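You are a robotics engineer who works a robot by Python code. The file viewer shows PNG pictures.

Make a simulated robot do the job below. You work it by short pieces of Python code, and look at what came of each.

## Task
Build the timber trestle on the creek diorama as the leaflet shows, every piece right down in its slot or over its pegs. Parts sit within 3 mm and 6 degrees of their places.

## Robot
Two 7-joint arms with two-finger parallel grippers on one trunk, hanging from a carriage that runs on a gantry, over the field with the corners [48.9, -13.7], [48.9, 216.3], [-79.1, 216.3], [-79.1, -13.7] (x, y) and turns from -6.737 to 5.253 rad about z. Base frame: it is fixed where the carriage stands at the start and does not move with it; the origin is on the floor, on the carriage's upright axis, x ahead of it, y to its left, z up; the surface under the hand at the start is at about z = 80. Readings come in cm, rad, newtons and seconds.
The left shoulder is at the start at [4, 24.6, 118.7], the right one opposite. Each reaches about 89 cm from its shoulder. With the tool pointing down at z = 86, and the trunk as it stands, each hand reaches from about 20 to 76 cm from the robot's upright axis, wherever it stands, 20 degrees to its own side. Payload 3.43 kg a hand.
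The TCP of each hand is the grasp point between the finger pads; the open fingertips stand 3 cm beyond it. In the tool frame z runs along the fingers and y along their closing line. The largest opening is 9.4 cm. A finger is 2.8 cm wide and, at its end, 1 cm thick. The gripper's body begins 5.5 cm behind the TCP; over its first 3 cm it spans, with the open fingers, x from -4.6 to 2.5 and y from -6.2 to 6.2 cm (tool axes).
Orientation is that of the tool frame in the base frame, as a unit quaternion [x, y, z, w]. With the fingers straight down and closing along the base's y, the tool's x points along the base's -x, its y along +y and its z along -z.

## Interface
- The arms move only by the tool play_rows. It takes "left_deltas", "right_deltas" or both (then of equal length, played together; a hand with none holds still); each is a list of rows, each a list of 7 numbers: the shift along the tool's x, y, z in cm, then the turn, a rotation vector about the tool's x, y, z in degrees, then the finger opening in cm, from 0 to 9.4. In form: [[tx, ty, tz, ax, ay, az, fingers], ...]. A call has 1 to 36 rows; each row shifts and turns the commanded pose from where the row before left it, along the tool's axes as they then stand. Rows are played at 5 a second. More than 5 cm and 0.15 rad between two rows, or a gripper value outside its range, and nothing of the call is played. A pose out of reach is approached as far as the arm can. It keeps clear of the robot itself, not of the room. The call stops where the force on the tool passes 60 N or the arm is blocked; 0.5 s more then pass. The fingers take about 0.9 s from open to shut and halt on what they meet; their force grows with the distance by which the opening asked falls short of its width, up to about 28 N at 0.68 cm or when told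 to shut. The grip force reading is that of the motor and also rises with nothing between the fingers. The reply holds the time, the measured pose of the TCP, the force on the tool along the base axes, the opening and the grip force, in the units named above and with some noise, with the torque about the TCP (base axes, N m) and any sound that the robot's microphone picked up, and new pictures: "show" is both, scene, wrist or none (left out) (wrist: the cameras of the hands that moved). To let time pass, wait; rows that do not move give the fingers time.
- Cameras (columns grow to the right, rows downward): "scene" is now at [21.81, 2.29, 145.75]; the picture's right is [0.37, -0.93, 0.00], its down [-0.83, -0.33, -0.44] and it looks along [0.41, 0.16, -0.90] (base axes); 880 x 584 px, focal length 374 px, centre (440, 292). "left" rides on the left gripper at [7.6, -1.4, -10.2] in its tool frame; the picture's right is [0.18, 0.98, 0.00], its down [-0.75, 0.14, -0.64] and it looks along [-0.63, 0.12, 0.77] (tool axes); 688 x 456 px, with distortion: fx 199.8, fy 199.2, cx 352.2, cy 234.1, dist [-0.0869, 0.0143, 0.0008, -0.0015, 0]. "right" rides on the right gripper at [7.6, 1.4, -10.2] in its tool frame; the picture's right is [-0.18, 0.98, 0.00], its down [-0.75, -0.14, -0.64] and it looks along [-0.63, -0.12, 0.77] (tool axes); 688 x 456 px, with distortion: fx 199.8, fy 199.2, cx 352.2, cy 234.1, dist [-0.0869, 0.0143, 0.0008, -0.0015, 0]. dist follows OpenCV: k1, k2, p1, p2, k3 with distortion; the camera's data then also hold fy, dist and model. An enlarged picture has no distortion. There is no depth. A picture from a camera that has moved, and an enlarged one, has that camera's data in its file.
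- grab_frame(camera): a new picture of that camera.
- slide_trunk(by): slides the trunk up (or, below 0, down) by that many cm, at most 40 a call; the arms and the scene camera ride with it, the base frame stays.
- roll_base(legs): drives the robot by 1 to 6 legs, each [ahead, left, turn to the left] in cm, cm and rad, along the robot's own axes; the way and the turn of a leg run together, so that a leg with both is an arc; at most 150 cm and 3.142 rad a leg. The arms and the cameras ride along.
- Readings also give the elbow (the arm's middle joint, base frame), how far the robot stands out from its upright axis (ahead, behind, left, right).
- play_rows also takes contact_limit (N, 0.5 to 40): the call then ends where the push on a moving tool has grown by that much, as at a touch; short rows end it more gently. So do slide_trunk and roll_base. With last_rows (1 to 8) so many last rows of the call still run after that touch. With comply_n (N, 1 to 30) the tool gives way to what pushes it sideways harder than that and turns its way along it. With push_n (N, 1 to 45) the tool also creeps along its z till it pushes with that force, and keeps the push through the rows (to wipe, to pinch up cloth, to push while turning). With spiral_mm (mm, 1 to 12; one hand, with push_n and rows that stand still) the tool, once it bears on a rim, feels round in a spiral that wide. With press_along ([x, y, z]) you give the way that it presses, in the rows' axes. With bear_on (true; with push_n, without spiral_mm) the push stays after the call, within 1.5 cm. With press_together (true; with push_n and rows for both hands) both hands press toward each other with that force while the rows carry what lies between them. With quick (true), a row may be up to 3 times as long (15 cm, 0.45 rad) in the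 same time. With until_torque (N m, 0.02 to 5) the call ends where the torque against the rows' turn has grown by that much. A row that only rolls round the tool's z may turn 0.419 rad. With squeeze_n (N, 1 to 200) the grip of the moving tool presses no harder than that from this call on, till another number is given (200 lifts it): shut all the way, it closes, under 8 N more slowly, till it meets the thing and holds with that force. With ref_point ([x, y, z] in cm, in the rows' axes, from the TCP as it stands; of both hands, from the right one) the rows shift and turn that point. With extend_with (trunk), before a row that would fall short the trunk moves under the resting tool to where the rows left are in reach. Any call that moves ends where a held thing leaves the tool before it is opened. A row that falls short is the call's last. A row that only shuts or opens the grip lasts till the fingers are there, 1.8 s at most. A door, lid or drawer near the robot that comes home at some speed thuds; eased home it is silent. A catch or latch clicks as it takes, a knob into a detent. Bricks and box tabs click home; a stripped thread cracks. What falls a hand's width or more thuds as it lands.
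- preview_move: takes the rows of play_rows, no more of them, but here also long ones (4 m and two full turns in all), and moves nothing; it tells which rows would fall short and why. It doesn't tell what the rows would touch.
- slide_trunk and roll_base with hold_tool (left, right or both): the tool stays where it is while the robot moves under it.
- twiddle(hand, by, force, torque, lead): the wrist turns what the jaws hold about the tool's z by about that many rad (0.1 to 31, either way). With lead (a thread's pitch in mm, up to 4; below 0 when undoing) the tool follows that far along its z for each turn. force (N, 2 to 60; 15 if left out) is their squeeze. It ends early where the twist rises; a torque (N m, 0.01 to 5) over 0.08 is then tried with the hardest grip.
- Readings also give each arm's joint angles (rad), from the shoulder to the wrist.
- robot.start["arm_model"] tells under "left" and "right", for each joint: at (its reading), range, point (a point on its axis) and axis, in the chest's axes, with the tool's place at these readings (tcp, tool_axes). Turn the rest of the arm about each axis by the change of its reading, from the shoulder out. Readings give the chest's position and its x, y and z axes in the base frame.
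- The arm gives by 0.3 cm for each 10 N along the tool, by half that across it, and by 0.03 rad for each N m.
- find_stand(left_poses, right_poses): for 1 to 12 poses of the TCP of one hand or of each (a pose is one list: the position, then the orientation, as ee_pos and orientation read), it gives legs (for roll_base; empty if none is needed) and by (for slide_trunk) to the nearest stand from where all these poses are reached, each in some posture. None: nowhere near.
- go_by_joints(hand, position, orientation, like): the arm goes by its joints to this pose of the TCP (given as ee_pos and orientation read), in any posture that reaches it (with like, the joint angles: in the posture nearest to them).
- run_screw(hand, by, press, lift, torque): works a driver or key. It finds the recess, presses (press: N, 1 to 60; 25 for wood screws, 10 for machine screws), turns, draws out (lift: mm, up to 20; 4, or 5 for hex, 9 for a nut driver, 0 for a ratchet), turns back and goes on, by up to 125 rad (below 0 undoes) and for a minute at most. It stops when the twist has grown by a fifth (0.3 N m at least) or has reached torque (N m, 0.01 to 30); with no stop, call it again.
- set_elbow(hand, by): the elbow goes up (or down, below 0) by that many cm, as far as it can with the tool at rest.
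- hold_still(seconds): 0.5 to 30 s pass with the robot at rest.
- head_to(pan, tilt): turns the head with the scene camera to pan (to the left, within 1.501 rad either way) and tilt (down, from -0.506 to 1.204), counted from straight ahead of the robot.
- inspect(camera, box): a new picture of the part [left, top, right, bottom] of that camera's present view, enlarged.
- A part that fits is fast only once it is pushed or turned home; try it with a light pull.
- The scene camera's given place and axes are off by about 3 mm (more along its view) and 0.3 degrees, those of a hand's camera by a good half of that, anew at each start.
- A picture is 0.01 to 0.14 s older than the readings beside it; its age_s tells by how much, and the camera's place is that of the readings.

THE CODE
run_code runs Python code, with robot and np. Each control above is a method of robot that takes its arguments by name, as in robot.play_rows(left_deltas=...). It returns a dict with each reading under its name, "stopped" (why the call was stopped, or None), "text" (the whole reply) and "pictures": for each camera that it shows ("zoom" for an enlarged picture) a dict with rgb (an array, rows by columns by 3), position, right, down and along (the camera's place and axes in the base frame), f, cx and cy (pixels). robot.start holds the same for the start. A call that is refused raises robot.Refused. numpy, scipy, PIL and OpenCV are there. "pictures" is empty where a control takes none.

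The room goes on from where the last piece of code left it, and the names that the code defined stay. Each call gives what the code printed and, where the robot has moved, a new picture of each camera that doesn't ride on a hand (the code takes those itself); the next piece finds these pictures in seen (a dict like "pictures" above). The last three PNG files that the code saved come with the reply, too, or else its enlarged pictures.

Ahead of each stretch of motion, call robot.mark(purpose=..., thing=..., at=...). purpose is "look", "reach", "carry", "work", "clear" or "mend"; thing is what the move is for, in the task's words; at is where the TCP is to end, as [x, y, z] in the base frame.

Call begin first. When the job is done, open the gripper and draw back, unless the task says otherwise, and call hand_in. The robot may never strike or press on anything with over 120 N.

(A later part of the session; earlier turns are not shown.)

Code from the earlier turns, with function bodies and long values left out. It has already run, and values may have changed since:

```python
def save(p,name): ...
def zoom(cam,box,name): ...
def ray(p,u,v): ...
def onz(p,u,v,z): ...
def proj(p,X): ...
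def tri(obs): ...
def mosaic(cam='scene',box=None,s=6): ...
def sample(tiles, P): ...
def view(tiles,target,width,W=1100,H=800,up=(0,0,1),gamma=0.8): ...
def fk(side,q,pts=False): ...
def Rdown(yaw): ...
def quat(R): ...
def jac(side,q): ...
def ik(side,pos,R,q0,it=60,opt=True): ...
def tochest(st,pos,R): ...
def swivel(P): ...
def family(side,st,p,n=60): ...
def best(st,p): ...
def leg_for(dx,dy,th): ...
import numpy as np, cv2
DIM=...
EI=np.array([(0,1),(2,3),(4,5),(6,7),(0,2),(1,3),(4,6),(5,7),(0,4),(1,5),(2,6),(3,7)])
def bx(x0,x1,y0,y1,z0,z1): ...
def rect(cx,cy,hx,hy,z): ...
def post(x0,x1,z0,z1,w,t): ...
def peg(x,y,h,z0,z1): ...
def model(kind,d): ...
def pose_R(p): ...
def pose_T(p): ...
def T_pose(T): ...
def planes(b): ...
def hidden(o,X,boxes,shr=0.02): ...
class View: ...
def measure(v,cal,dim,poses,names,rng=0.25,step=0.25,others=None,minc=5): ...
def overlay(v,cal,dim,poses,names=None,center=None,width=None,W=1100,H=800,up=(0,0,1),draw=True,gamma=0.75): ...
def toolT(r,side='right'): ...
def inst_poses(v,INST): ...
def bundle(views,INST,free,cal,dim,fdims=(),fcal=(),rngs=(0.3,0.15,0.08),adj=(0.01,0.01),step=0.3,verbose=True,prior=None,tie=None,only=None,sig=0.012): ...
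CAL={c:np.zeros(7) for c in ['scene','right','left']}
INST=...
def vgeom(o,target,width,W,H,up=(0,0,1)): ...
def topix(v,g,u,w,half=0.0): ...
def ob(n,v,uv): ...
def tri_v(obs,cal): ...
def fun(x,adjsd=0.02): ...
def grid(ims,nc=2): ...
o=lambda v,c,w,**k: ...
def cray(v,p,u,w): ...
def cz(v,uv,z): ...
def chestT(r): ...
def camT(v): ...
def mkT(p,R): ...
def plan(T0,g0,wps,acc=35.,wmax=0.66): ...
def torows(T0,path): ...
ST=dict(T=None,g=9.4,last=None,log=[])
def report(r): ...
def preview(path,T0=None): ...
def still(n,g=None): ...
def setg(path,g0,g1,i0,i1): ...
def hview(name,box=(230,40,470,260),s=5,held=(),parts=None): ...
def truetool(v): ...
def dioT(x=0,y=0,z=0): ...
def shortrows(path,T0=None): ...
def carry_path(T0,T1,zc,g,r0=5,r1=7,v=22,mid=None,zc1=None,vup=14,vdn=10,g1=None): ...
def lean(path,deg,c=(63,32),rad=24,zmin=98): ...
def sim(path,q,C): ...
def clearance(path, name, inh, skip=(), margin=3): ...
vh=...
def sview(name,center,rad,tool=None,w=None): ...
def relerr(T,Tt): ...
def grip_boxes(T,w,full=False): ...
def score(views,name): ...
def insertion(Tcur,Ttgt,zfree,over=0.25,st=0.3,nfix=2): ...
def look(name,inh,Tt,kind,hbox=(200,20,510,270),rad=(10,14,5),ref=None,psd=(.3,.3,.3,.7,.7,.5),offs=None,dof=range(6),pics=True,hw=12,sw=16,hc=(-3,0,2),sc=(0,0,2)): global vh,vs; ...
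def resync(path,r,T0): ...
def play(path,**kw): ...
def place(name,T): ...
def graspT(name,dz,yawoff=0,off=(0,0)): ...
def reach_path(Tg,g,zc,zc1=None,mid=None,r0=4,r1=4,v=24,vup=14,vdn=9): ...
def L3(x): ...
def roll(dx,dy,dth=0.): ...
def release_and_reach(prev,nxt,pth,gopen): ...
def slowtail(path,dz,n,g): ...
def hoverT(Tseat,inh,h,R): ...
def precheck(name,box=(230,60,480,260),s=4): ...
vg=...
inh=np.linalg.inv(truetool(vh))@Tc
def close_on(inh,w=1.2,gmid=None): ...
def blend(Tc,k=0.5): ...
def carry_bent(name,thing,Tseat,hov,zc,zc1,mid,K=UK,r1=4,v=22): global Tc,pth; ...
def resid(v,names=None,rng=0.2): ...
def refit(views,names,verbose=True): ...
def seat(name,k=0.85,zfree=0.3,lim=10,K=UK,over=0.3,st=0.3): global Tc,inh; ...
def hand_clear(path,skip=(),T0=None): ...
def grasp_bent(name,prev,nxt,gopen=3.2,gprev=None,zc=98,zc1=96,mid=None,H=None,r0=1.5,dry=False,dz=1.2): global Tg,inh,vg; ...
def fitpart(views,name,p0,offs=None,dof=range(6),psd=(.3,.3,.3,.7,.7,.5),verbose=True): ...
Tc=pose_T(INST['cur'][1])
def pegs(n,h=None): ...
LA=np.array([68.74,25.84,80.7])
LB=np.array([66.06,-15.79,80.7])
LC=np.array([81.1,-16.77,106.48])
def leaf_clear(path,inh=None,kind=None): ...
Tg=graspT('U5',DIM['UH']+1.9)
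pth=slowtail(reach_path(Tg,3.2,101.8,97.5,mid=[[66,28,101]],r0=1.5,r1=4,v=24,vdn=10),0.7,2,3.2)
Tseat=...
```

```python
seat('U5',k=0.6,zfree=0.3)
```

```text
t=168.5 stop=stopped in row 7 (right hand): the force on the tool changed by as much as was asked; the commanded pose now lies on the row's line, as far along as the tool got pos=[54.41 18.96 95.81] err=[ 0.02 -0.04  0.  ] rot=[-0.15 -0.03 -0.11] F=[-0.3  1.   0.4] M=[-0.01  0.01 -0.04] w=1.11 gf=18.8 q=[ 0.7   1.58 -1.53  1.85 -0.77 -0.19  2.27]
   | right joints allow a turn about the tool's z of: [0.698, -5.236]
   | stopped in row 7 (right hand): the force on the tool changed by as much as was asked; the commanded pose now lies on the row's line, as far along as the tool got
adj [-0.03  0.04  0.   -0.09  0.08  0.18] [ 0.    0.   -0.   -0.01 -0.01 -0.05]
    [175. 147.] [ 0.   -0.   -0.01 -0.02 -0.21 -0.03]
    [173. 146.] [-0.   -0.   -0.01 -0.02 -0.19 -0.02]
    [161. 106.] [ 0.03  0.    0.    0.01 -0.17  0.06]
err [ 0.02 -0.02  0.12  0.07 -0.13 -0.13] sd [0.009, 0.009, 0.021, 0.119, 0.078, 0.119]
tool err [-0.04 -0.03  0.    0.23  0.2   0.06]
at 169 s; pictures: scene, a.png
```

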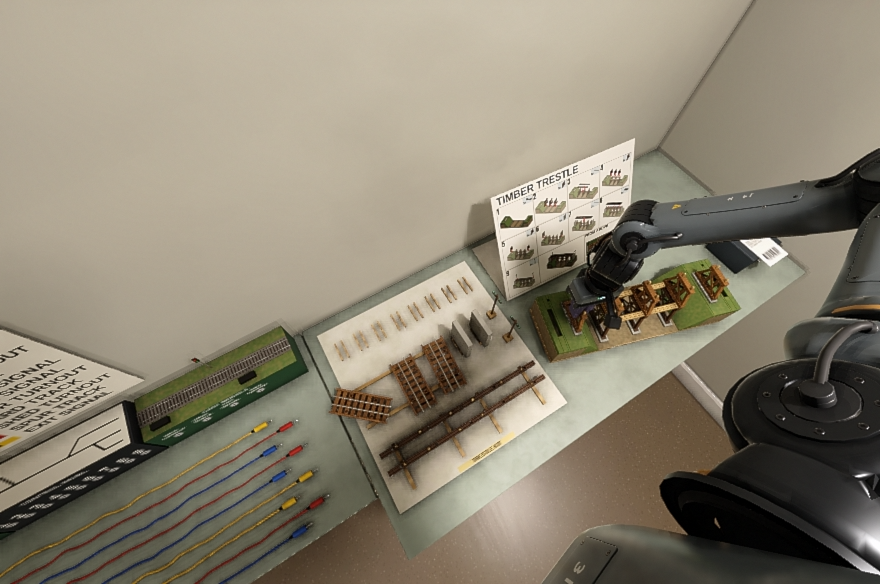

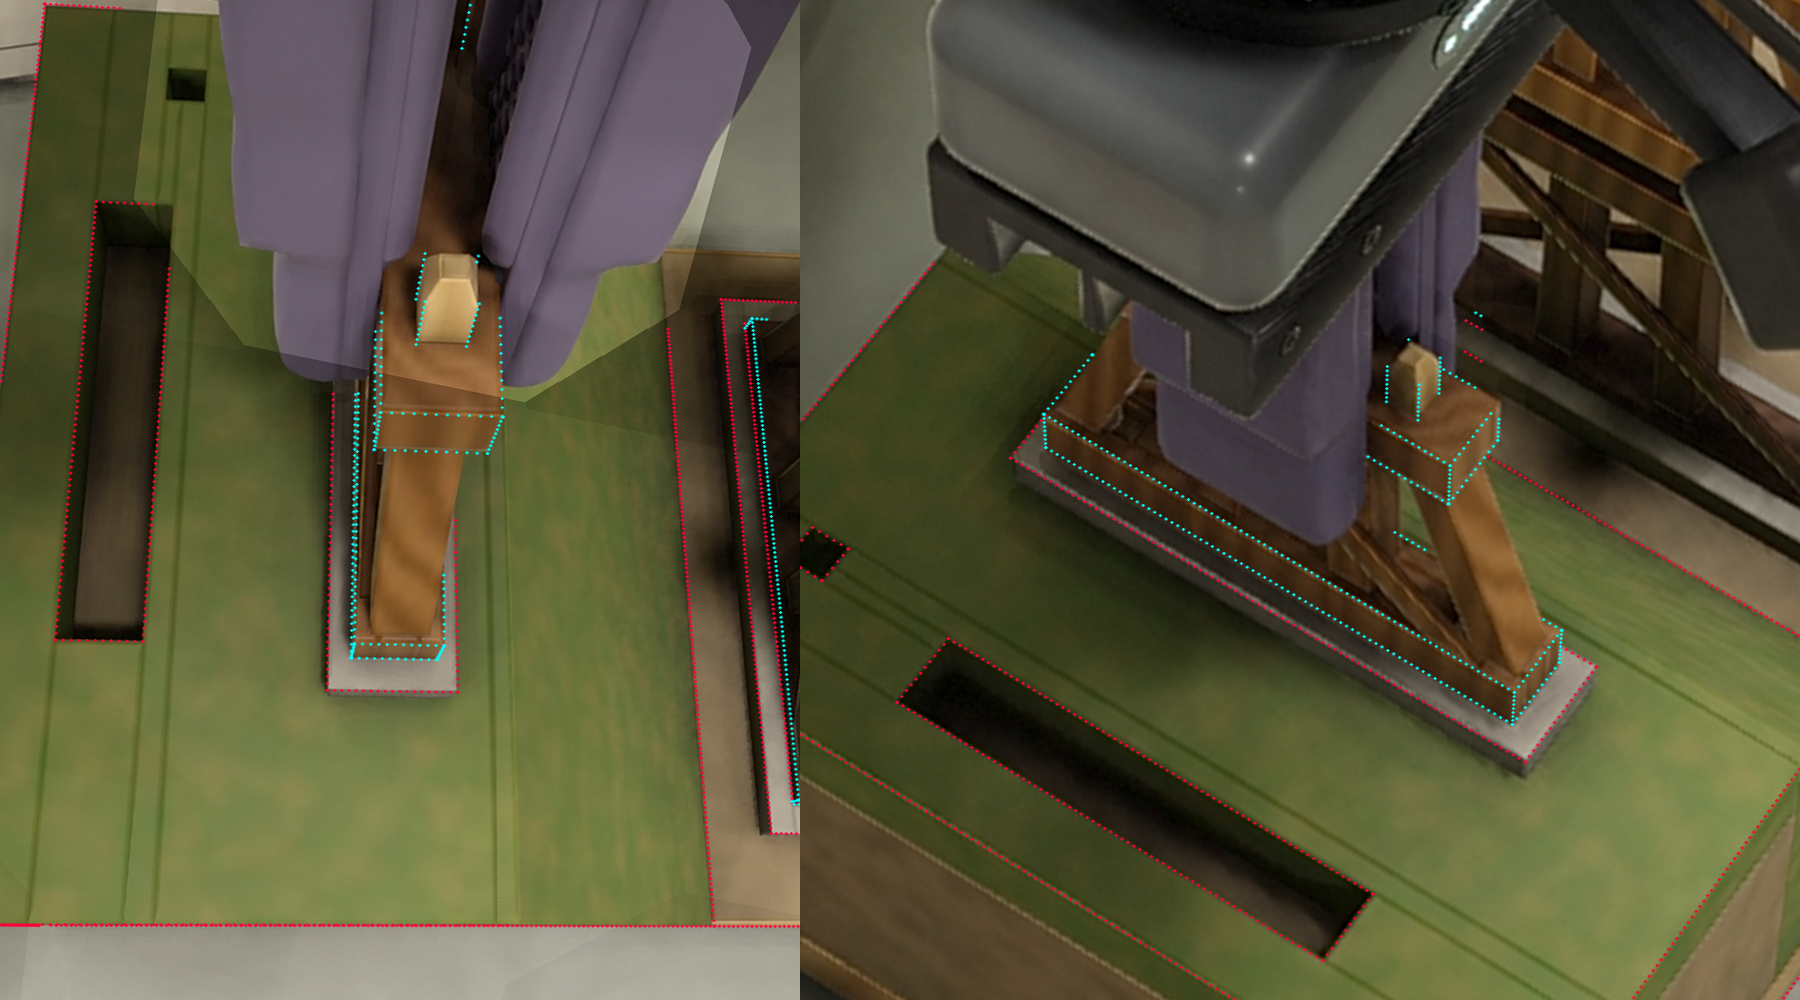

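```python
place('U5',Tseat)
a=overlay(vh,CAL,DIM,inst_poses(vh,INST),center=(Tc@[-2,0,1,1])[:3],width=11,W=800,H=1000,up=-vh.tool[:3,0],draw=False)
o,d=ray(a,135,246); Ti=np.linalg.inv(dioT()); o=(Ti@np.r_[o,1])[:3]; d=Ti[:3,:3]@d; X=o+d*(DIM['wsx']-o[0])/d[0]; print('slot floor',X,DIM['zk']-X[2])
ZW=X[2]+0.2
Tg=graspT('W1',DIM['WH']+1.9)
p1=slowtail(reach_path(Tg,3.2,101.3,97.5,mid=[[60,32,100]],r0=1.5,r1=3,v=24,vdn=10),0.7,2,3.2); print(hand_clear(p1)); print(shortrows(p1))
i2=np.linalg.inv(p1[-1][0])@pose_T(INST['W1'][1])
Tseat=dioT(0,-DIM['wy'],ZW); Tt=hoverT(Tseat,i2,0,Rdown(INST['dio'][1][3])); print(Tt[:3,3])
p2=carry_path(p1[-1][0],Tt,g=0,zc=106,zc1=108,mid=[[56,20,108.5]],r0=4,r1=2.5)
print(shortrows(p1[1::3]+p1[-1:]+p2[1::2]+p2[-1:]))
```

```text
slot floor [ 3.63 22.35  6.79] 1.3675844655511522
0.9U5 1.0U5 1.3U5 1.5U5 1.5U5 2.6U5 4.2P1 3.5P1 3.4P1 4.6W1 3.2W1 1.6W1 1.0W1 1.0W1 1.0W1 0.9W1
([], 'every row is in reach')
[ 42.36 -19.33  97.47]
([], 'every row is in reach')
at 169 s; pictures: scene
```

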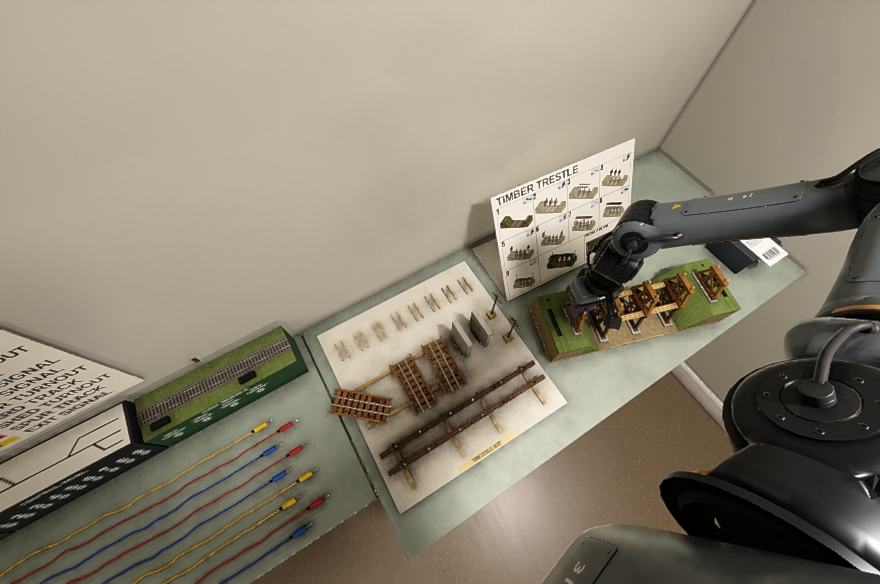

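```python
ZW=6.97
WK=dict(hc=(-2,0,2),hw=11,sc=(0,0,3),sw=16,rad=(9,12,6))
if grasp_bent('W1','left bank bent','right abutment wall',zc=101.3,zc1=97.5,mid=[[60,32,100]],H=DIM['WH']):
    Tseat=dioT(0,-DIM['wy'],ZW)
    carry_bent('W1','right abutment wall',Tseat,1.85,106.5,108.3,[[56,21,108.6]],K=WK,r1=2.2)
```

```text
16 every row is in reach
0.9U5 1.0U5 1.3U5 1.5U5 1.5U5 2.4U5 4.3P1 3.6P1 3.4P1 4.6W1 3.1W1 1.6W1 1.0W1 1.0W1 1.0W1 0.9W1
t=169.3 stop=None pos=[54.41 18.95 95.8 ] err=[ 0.02 -0.05 -0.01] rot=[-0.15 -0.03 -0.11] F=[ 1.  -0.1 -0.3] M=[ 0.03 -0.01  0.01] w=3.20 gf=0.1 q=[ 0.7   1.58 -1.53  1.85 -0.77 -0.19  2.27]
   | right_mean force: [-0.17, 0.12, 0.22]
   | right joints allow a turn about the tool's z of: [0.698, -5.236]
t=172.8 stop=None pos=[64.6  43.9  91.01] err=[ 0.05 -0.01 -0.26] rot=[-0.34  0.23 -0.04] F=[ 0.4 -0.7  0. ] M=[-0.01 -0.02 -0.04] w=3.20 gf=0.0 q=[ 0.84  0.89 -1.43  1.61 -1.12 -0.45  2.37]
   | right joints allow a turn about the tool's z of: [0.698, -5.76]
adj [-0.06  0.11  0.09  0.07 -0.04 -0.09] in tool [-0.07  0.14  9.9 ] tool err (world) [ 0.   -0.1  -0.26] rot [ 0.21  0.45 -0.01]
2.5D3 2.5D3 3.1D3 4.3W2 4.3W2 5.1W2 6.3W2 6.7W2 5.0P1 4.9P1 5.6P1 3.5U5 2.1U5 2.2U5 2.2U3 2.2U3 2.1U2 2.1U2 2.1U1 2.1U1 2.2U4 2.0U4 2.3U4 3.1U4 3.0U4 3.0U4 2.1dio 1.4dio 1.2dio 0.9dio 0.6dio
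31 [] every row is in reach
t=174.0 stop=None pos=[64.52 43.97 91.08] err=[-0.04 -0.07 -0.19] rot=[-0.34  0.35  0.07] F=[-0.3  0.   0.1] M=[ 0.01  0.   -0.01] w=1.17 gf=17.8 q=[ 0.84  0.89 -1.43  1.61 -1.13 -0.45  2.38]
   | right joints allow a turn about the tool's z of: [0.698, -5.76]
t=180.6 stop=None pos=[ 42.36 -19.12  98.99] err=[ 0.07  0.18 -0.05] rot=[-0.29  0.39  0.16] F=[ 0.3  0.8 -0.5] M=[-0.01  0.01  0.  ] w=1.17 gf=16.9 q=[ 0.51  1.47 -2.26  0.64  0.25  0.83  2.33]
   | right joints allow a turn about the tool's z of: [0.873, -5.76]
adj [-0.13  0.    0.    0.2  -0.07  0.05] [-0.    0.03 -0.    0.01 -0.01  0.02]
    [142. 172.] [ 0.05  0.02 -0.19 -0.2   0.27  0.16]
    [140. 174.] [ 0.04  0.02 -0.18 -0.2   0.34  0.13]
    [138. 177.] [ 0.04  0.03 -0.18 -0.15  0.33  0.1 ]
err [-0.01  0.07  1.63 -0.29 -0.03  0.35] sd [0.009, 0.01, 0.014, 0.117, 0.069, 0.095]
tool err [ 0.03  0.1   0.03  0.3   0.15 -0.19]
at 181 s; pictures: scene, b.png, a.png
```

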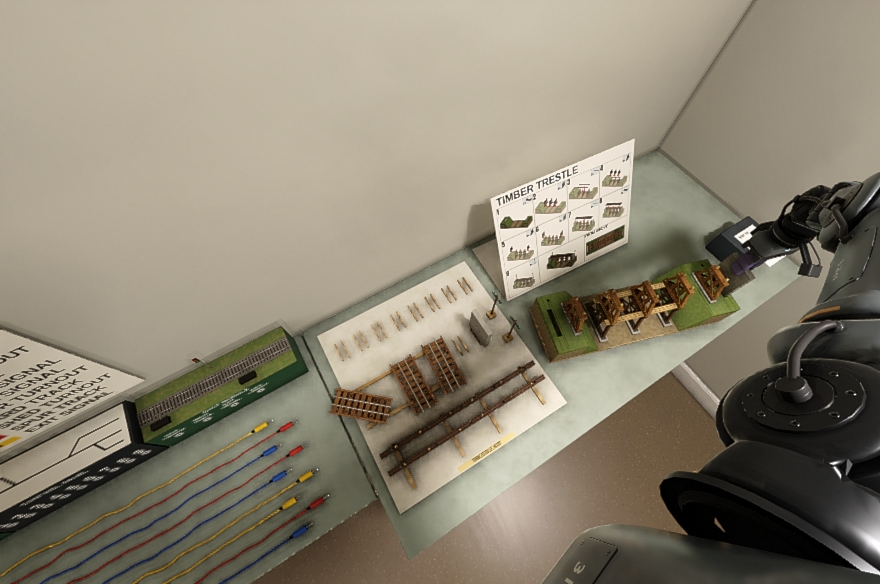

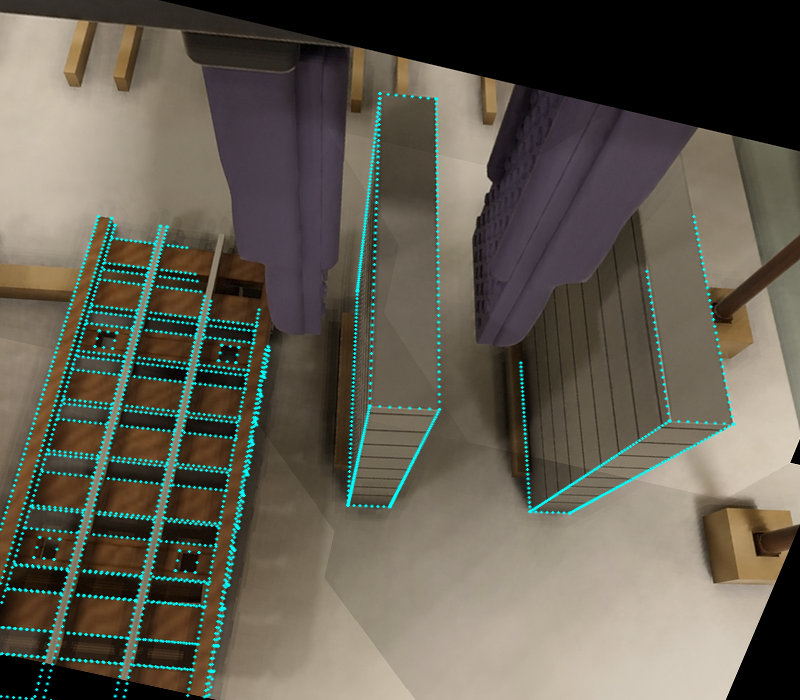

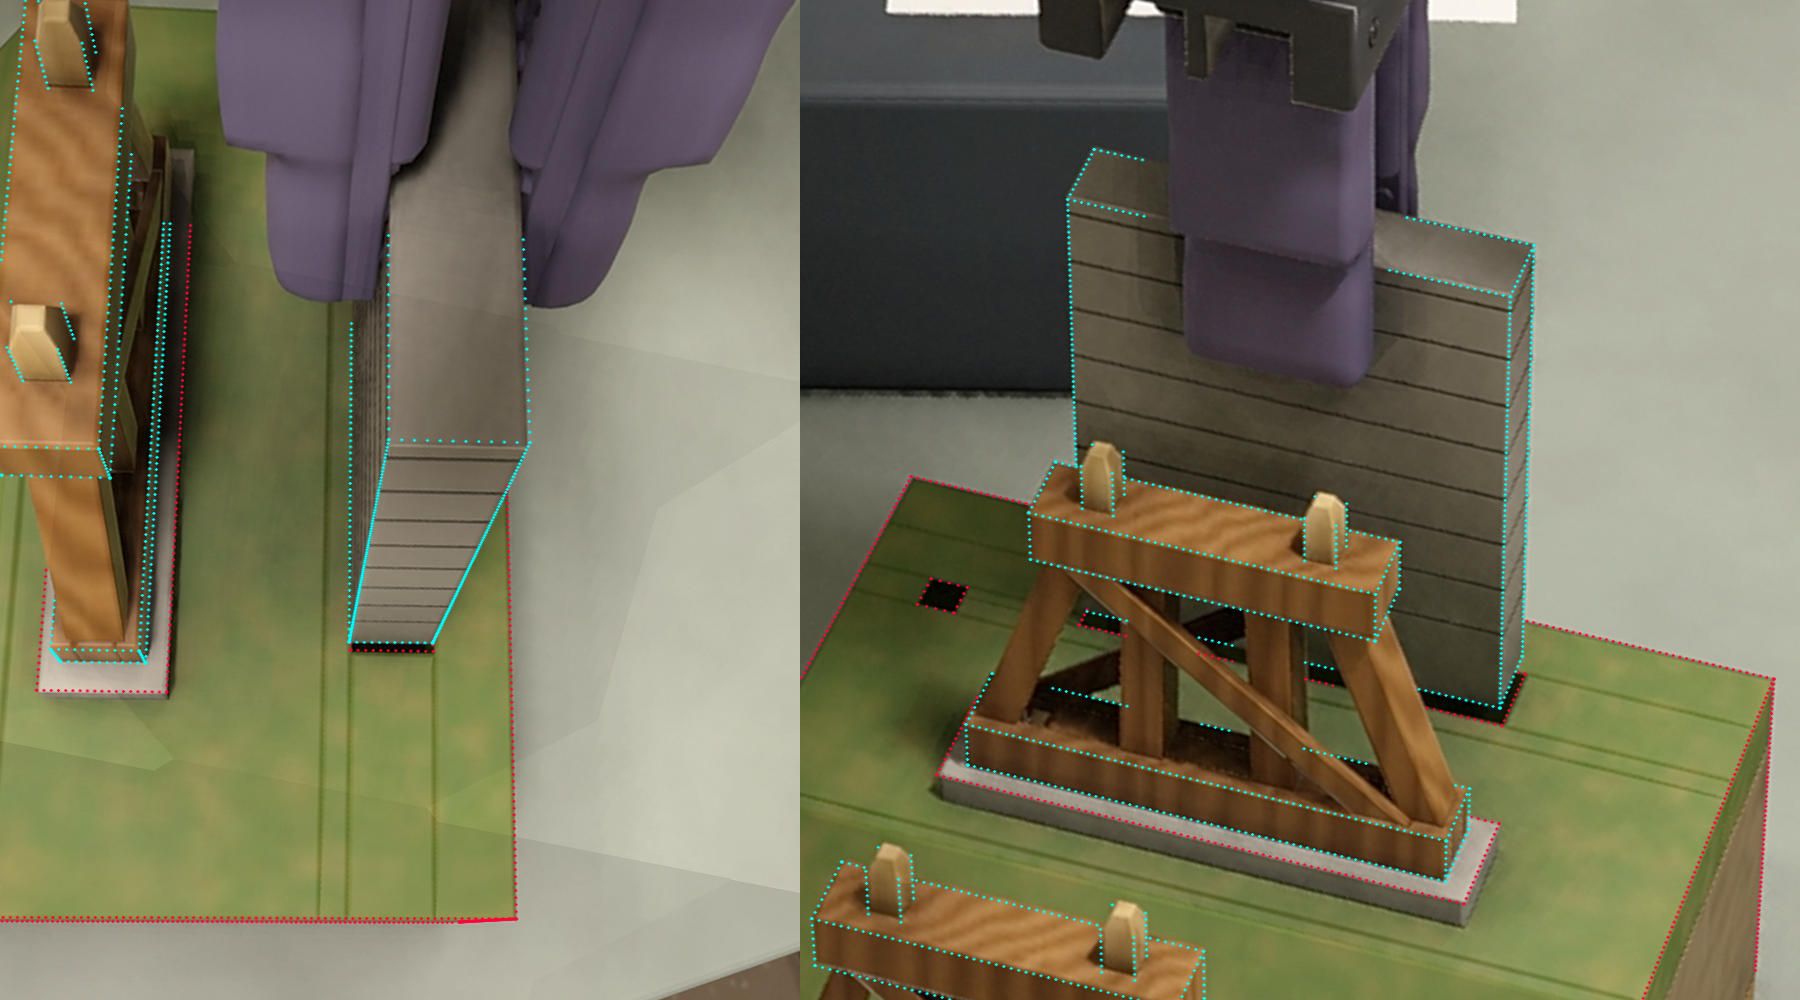

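```python
print(shortrows(insertion(blend(Tc,0.55),Tseat,0.15,nfix=2,st=0.3,over=0.3)))
seat('W1',k=0.55,zfree=0.15,K=WK)
```

```text
([], 'every row is in reach')
t=182.7 stop=None pos=[ 42.29 -19.34  97.34] err=[0.02 0.03 0.23] rot=[-0.25  0.2   0.19] F=[-0.5 -0.1  0.1] M=[-0.07  0.07  0.07] w=1.17 gf=17.4 q=[ 0.21  1.39 -2.    0.5   0.33  0.86  2.41]
   | right joints allow a turn about the tool's z of: [1.396, -5.585]
adj [-0.06  0.01  0.17  0.01 -0.11  0.01] [-0.    0.03 -0.01  0.01 -0.01  0.01]
    [110. 133.] [ 0.   -0.03  0.07 -0.27 -0.24  0.01]
    [110. 133.] [ 0.   -0.03  0.07 -0.28 -0.23  0.  ]
    [107. 136.] [-0.   -0.03  0.07 -0.26 -0.14 -0.01]
err [ 0.03 -0.01 -0.01 -0.36 -0.23  0.05] sd [0.014, 0.018, 0.016, 0.141, 0.121, 0.138]
tool err [-0.01  0.1  -0.18  0.26  0.09 -0.15]
at 183 s; pictures: scene, a.png
```

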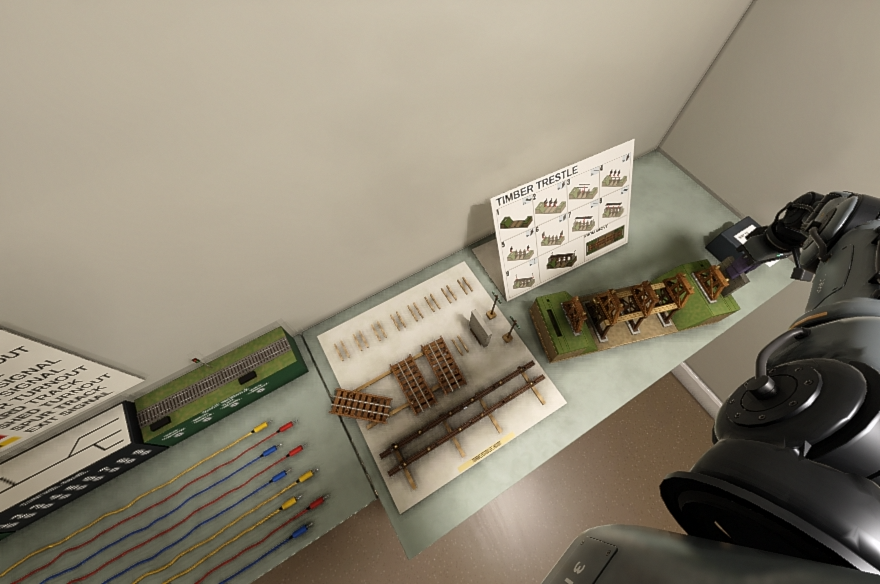

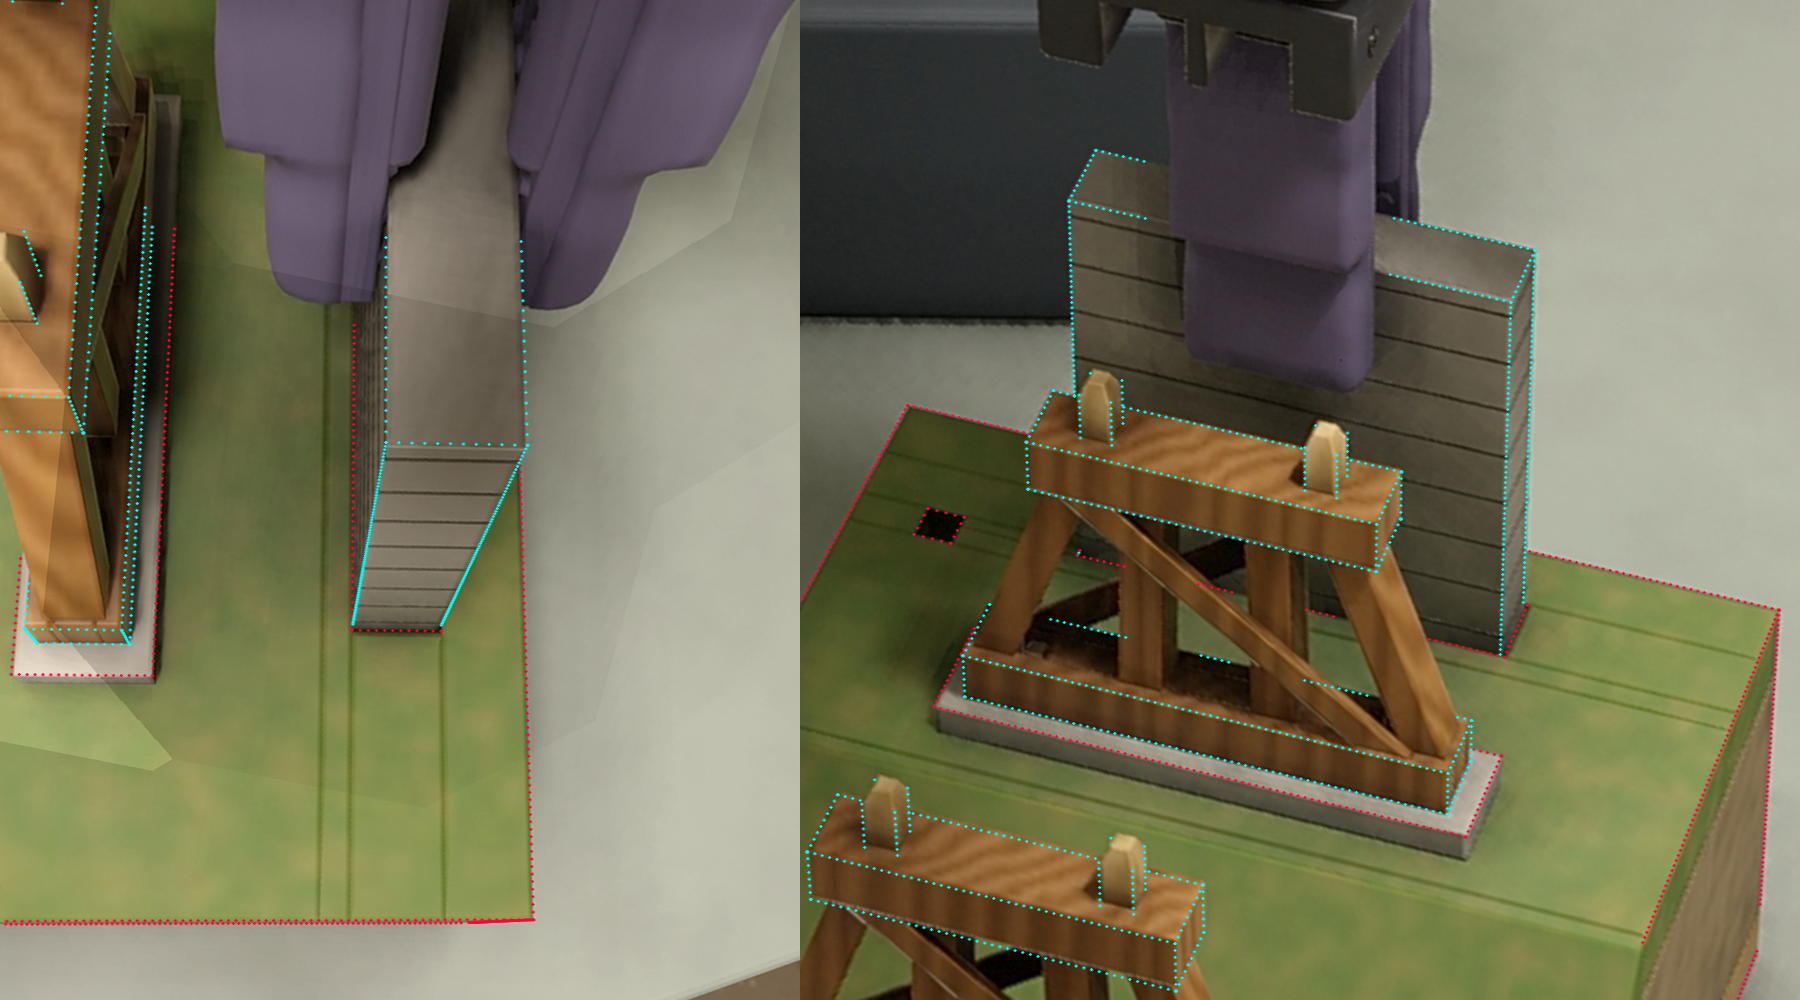

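```python
place('W1',Tseat)
if grasp_bent('W2','right abutment wall','left abutment wall',gopen=2.8,gprev=2.6,zc=102.3,zc1=98.5,mid=[[57,21,101.6]],H=DIM['WH']):
    Tseat=dioT(0,DIM['wy'],ZW)
    carry_bent('W2','left abutment wall',Tseat,1.95,104.8,104.8,None,K=WK,r1=2.2)
```

```text
24 every row is in reach
0.5U4 0.7W1 1.3W1 2.5U4 2.8U4 2.7U4 2.6U1 2.5U1 2.5U2 2.4U2 2.3U3 2.2U3 2.0U5 1.7U5 3.4U5 4.0P1 3.6P1 3.4P1 3.2W2 1.5W2 0.8W2 0.8W2 0.8W2 0.7W2
t=183.5 stop=None pos=[ 42.46 -19.18  97.11] err=[0.19 0.19 0.  ] rot=[-0.25  0.2   0.19] F=[-0.8  0.5  1.1] M=[ 0.03 -0.02  0.01] w=2.62 gf=0.1 q=[ 0.21  1.39 -2.    0.5   0.32  0.86  2.41]
   | right_mean force: [0.12, -0.16, 0.94]
   | right joints allow a turn about the tool's z of: [1.396, -5.585]
t=188.6 stop=None pos=[64.62 38.39 91.03] err=[ 0.14 -0.02 -0.23] rot=[ 0.    0.23 -0.14] F=[-0.5 -0.3  0.4] M=[ 0.03  0.   -0.02] w=2.86 gf=0.0 q=[ 0.86  1.01 -1.5   1.62 -1.03 -0.38  2.29]
   | right joints allow a turn about the tool's z of: [0.698, -5.585]
adj [-0.04  0.05  0.11 -0.03 -0.1  -0.02] in tool [-0.05  0.08 10.01] tool err (world) [ 0.   -0.06 -0.15] rot [0.09 0.33 0.11]
5.2P2 5.2P2 5.2P2 5.2P2 5.1P2 4.2P1 2.8P1 2.1P1 2.4P1 5.2U5 3.5U5 3.1U5 2.2dio 1.5dio 1.3dio 1.0dio 0.7dio
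17 [] every row is in reach
t=190.0 stop=None pos=[64.62 38.38 91.03] err=[ 0.14 -0.03 -0.23] rot=[ 0.    0.23 -0.14] F=[ 0.1 -0.3  0.2] M=[-0.01  0.02  0.01] w=1.14 gf=17.4 q=[ 0.86  1.01 -1.5   1.62 -1.03 -0.38  2.29]
   | right_mean force: [0.16, -0.07, 0.2]
   | right joints allow a turn about the tool's z of: [0.698, -5.585]
t=193.9 stop=None pos=[55.68 23.11 99.2 ] err=[-0.01  0.09 -0.05] rot=[0.13 0.1  0.29] F=[ 0.2 -0.1 -1.1] M=[ 0.    0.02 -0.01] w=1.14 gf=17.9 q=[ 0.8   1.57 -1.49  1.96 -0.92 -0.25  2.39]
   | right joints allow a turn about the tool's z of: [0.524, -5.411]
adj [ 0.04  0.02  0.13 -0.02  0.19  0.  ] [ 0.    0.01  0.02  0.01  0.   -0.01]
    [173. 170.] [-0.03  0.06  0.1  -0.04 -0.17  0.  ]
    [174. 167.] [-0.04  0.07  0.11 -0.03 -0.04 -0.03]
    [174. 165.] [-0.04  0.06  0.1  -0.   -0.02 -0.02]
err [-0.11  0.1   1.93 -0.1  -0.05  0.31] sd [0.008, 0.009, 0.024, 0.095, 0.057, 0.092]
tool err [-0.    0.07  0.12  0.15  0.45 -0.2 ]
at 194 s; pictures: scene, b.png, a.png
```

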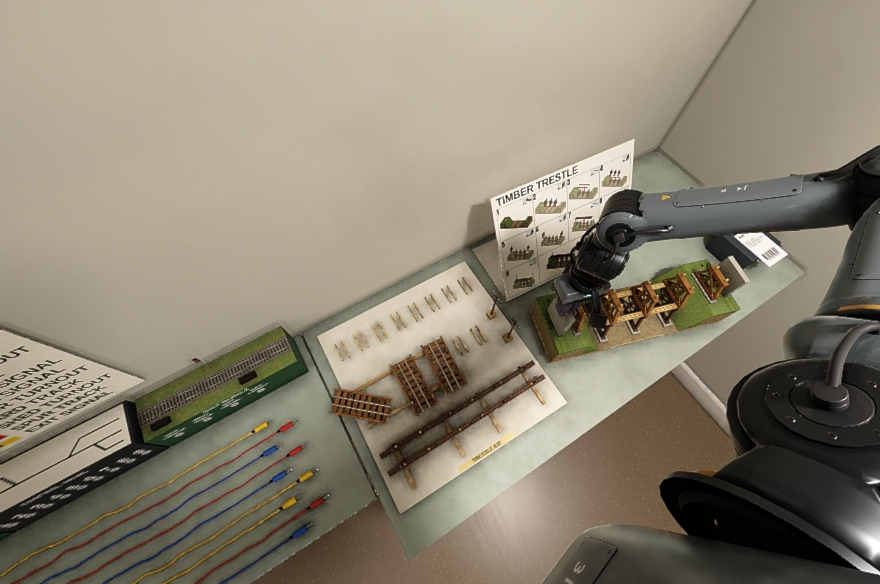

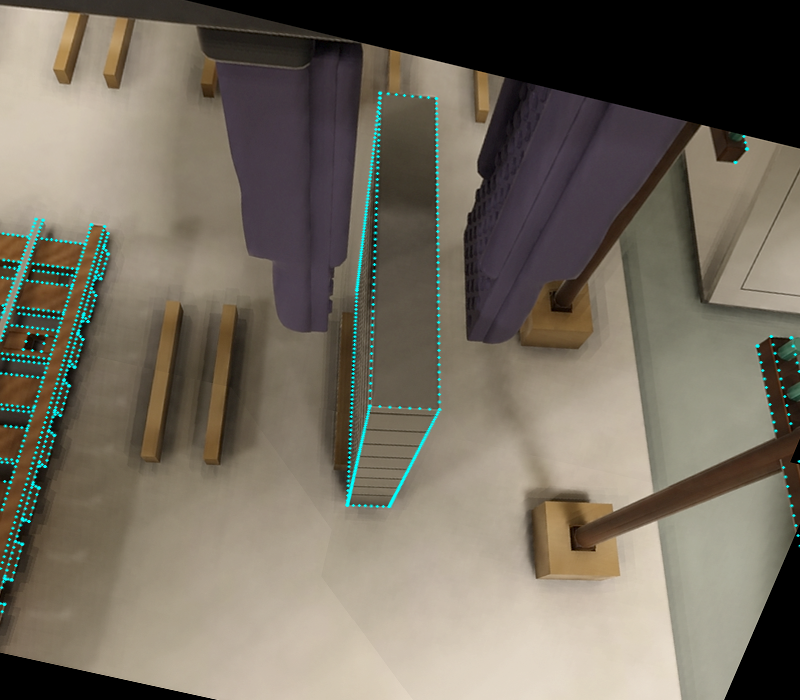

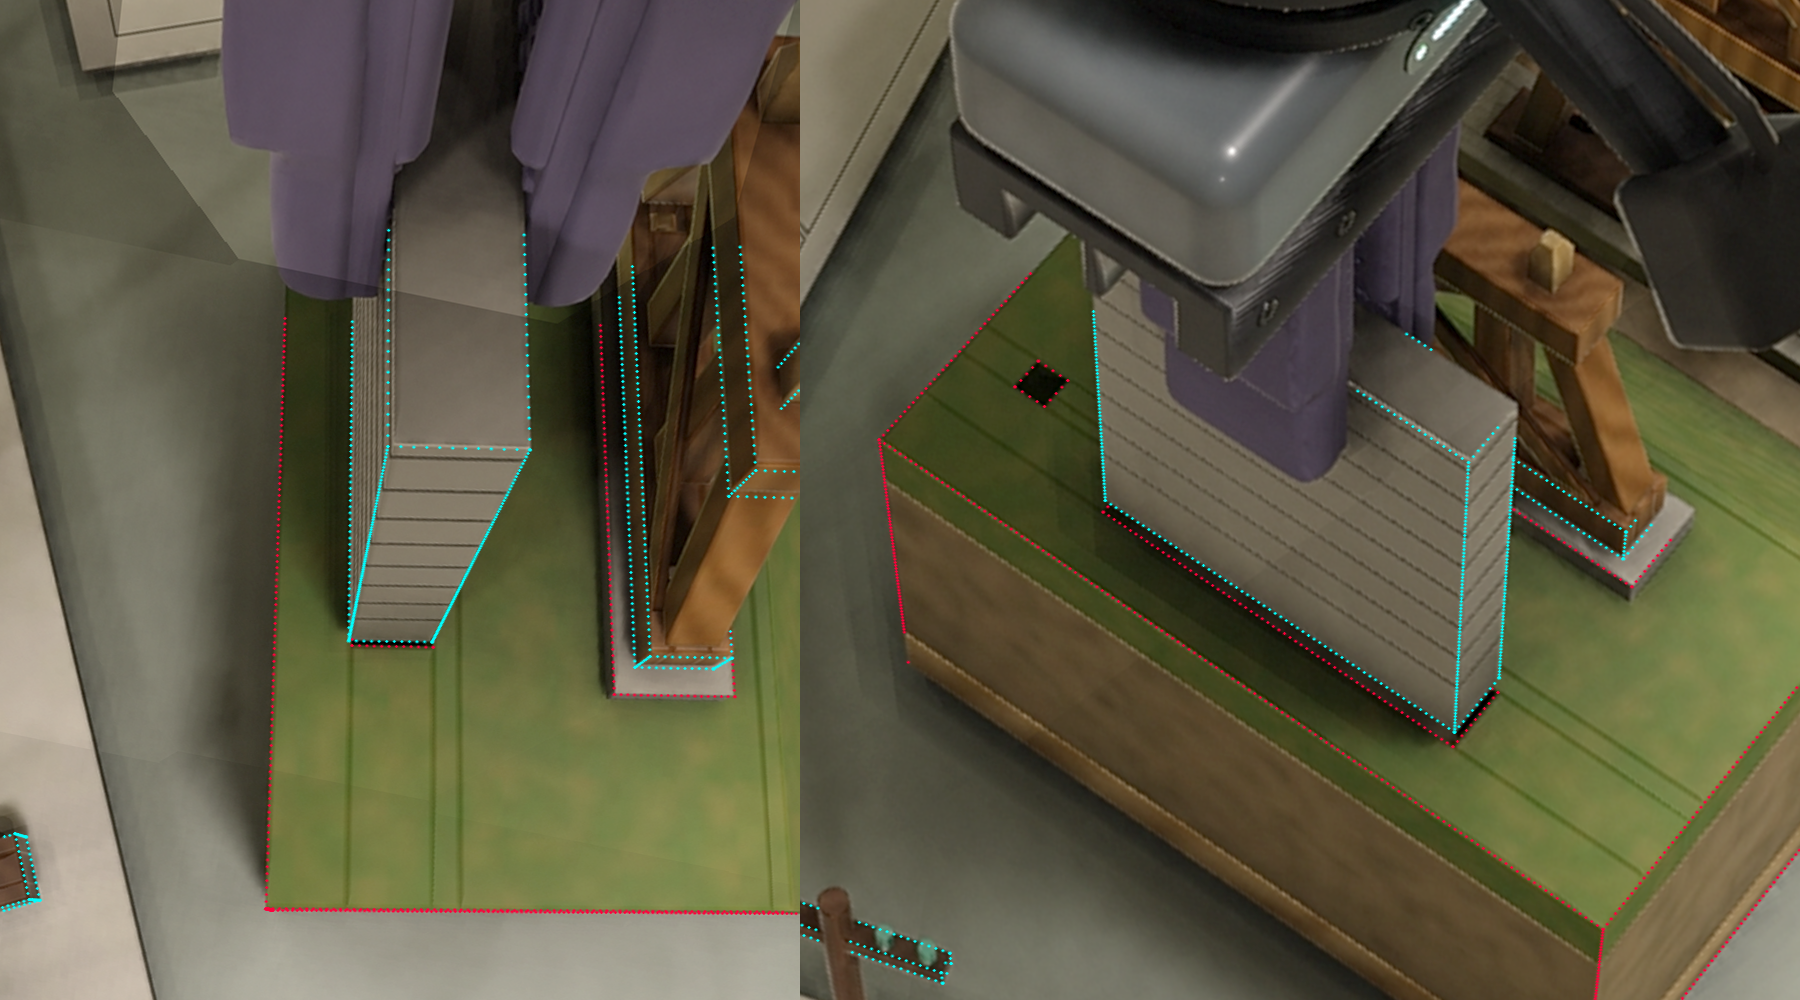

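```python
seat('W2',k=0.6,zfree=0.3,K=WK,over=0.4)
```

```text
t=196.3 stop=stopped in row 9 (right hand): the force on the tool changed by as much as was asked; the commanded pose now lies on the row's line, as far along as the tool got pos=[55.81 22.86 97.4 ] err=[ 0.04 -0.03  0.  ] rot=[-0.07  0.02 -0.06] F=[-0.9  0.1 -0.1] M=[-0.01 -0.04  0.03] w=1.14 gf=17.9 q=[ 0.77  1.53 -1.51  1.92 -0.87 -0.26  2.38]
   | right joints allow a turn about the tool's z of: [0.524, -5.236]
   | stopped in row 9 (right hand): the force on the tool changed by as much as was asked; the commanded pose now lies on the row's line, as far along as the tool got
adj [0.09 0.04 0.07 0.09 0.11 0.09] [-0.    0.01  0.01  0.   -0.   -0.02]
    [130.  97.] [ 0.01  0.01 -0.08  0.22  0.26  0.03]
    [128.  97.] [ 0.02  0.01 -0.08  0.22  0.08  0.03]
    [128.  97.] [ 0.03  0.01 -0.08  0.17  0.04  0.04]
err [ 0.02  0.03 -0.    0.14  0.04 -0.11] sd [0.018, 0.023, 0.039, 0.117, 0.135, 0.192]
tool err [0.03 0.07 0.12 0.17 0.05 0.02]
at 196 s; pictures: scene, a.png
```

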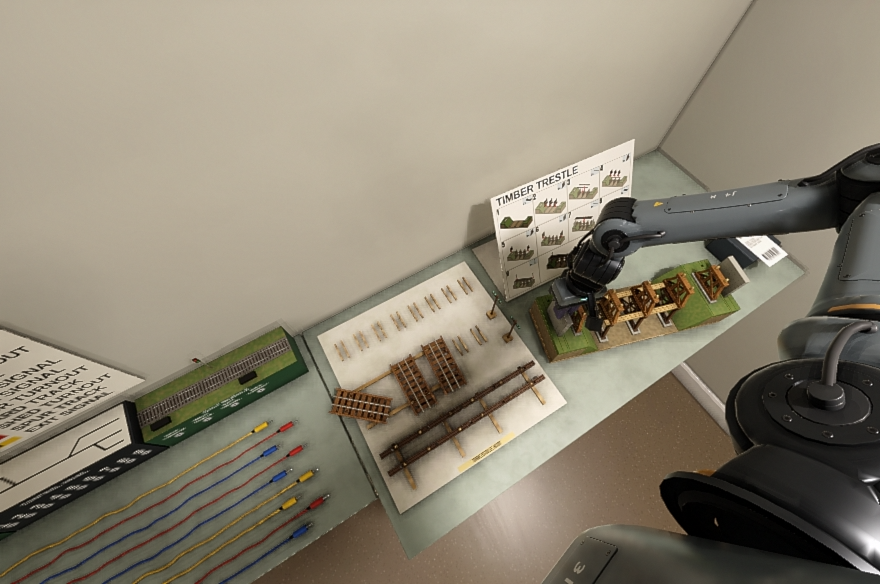

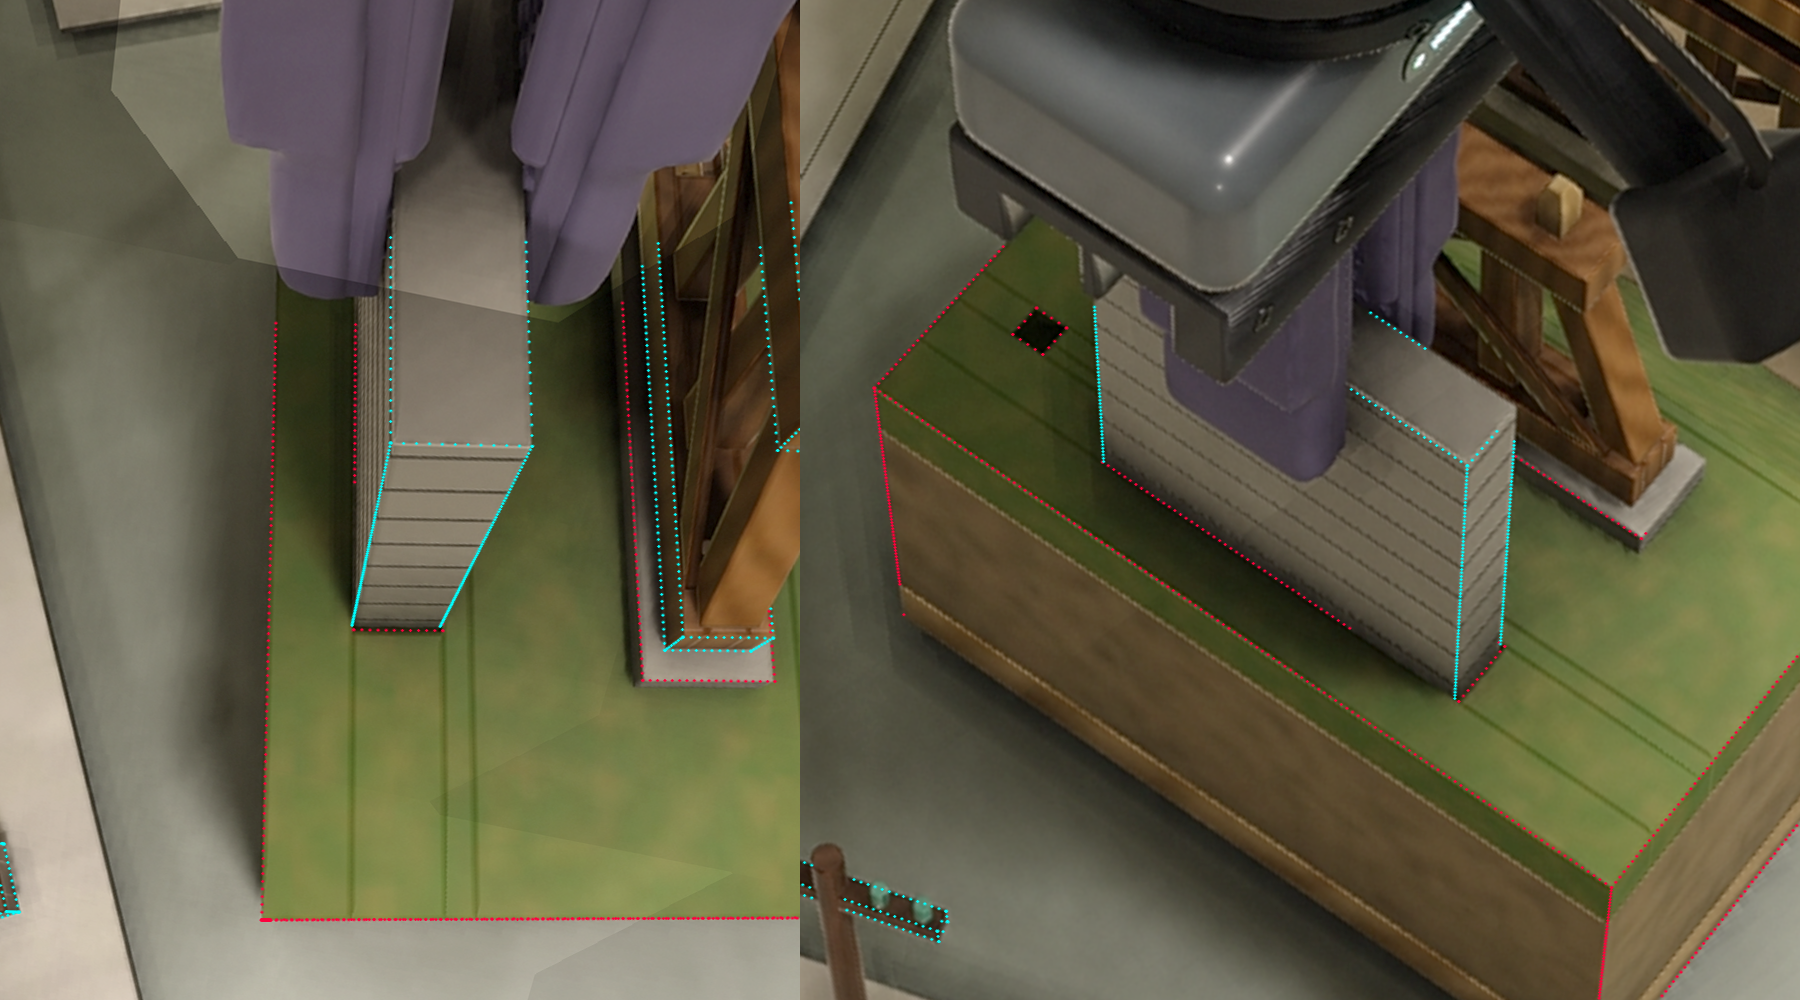

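```python
place('W2',Tseat)
def grasp_long(name,prev,nxt,dz,gopen=2.4,gprev=2.6,zc=101.8,zc1=96,mid=None,r0=1.5,yawoff=90,off=(0,0),dry=False,box=(200,10,510,260),r1=5):
    global Tg,vg,inh
    Tg=graspT(name,dz+0.8,yawoff=yawoff,off=off)
    pth=slowtail(reach_path(Tg,gopen,zc,zc1,mid=mid,r0=r0,r1=r1,v=24,vdn=10),0.8,3,gopen)
    if gprev!=gopen: pth=[(T,gprev if i<3 else g) for i,(T,g) in enumerate(pth)]
    s_,t_=shortrows(pth); print(len(pth),t_[:300]); print(hand_clear(pth))
    if s_ or dry: return False
    r=release_and_reach(prev,nxt,pth,gprev)
    vg,inh=precheck(name,box=box)
    save(overlay(vg,CAL,DIM,inst_poses(vg,INST),center=(vg.tool@[2,0,3,1])[:3],width=18,W=800,H=900,up=-vg.tool[:3,0]),'b.png')
    return True
grasp_long('S1','left abutment wall','first stringer',3.2,zc=102,zc1=95,mid=[[53,33,101]])
```

```text
26 every row is in reach
0.5U5 0.6W2 1.4W2 2.3W2 2.2W2 2.2W2 2.8W2 4.3W2 6.0W2 6.1P1 6.8P1 8.1P1 9.3P1 10.5S2 9.9S1 9.3S2 8.3S1 6.9S1 5.3S1 3.6S1 2.1S1 0.8S1 0.6S1 0.6S1 0.6S1 0.6S1
t=197.1 stop=None pos=[55.81 22.85 97.4 ] err=[ 0.04 -0.04  0.  ] rot=[-0.07  0.02 -0.06] F=[ 0.7  0.3 -0.6] M=[ 0.   -0.04 -0.01] w=2.65 gf=0.0 q=[ 0.77  1.53 -1.51  1.92 -0.87 -0.26  2.38]
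   | right_mean force: [-0.31, 0.16, 0.18]
   | right joints allow a turn about the tool's z of: [0.524, -5.236]
t=202.7 stop=None pos=[47.54 52.12 84.89] err=[ 0.07 -0.03 -0.08] rot=[-0.24 -0.08  0.11] F=[-0.3  0.4  0.1] M=[-0.02  0.06  0.  ] w=2.42 gf=0.2 q=[ 0.69  0.74 -1.69  1.8  -0.92 -0.76  1.06]
   | right joints allow a turn about the tool's z of: [5.061, -4.538]
adj [ 0.17 -0.01 -0.01  0.04 -0.07 -0.03] in tool [-0.11  0.1   3.15] tool err (world) [ 0.1  -0.09 -0.05] rot [-0.06  0.32 -0.06]
at 203 s; pictures: scene, b.png
```

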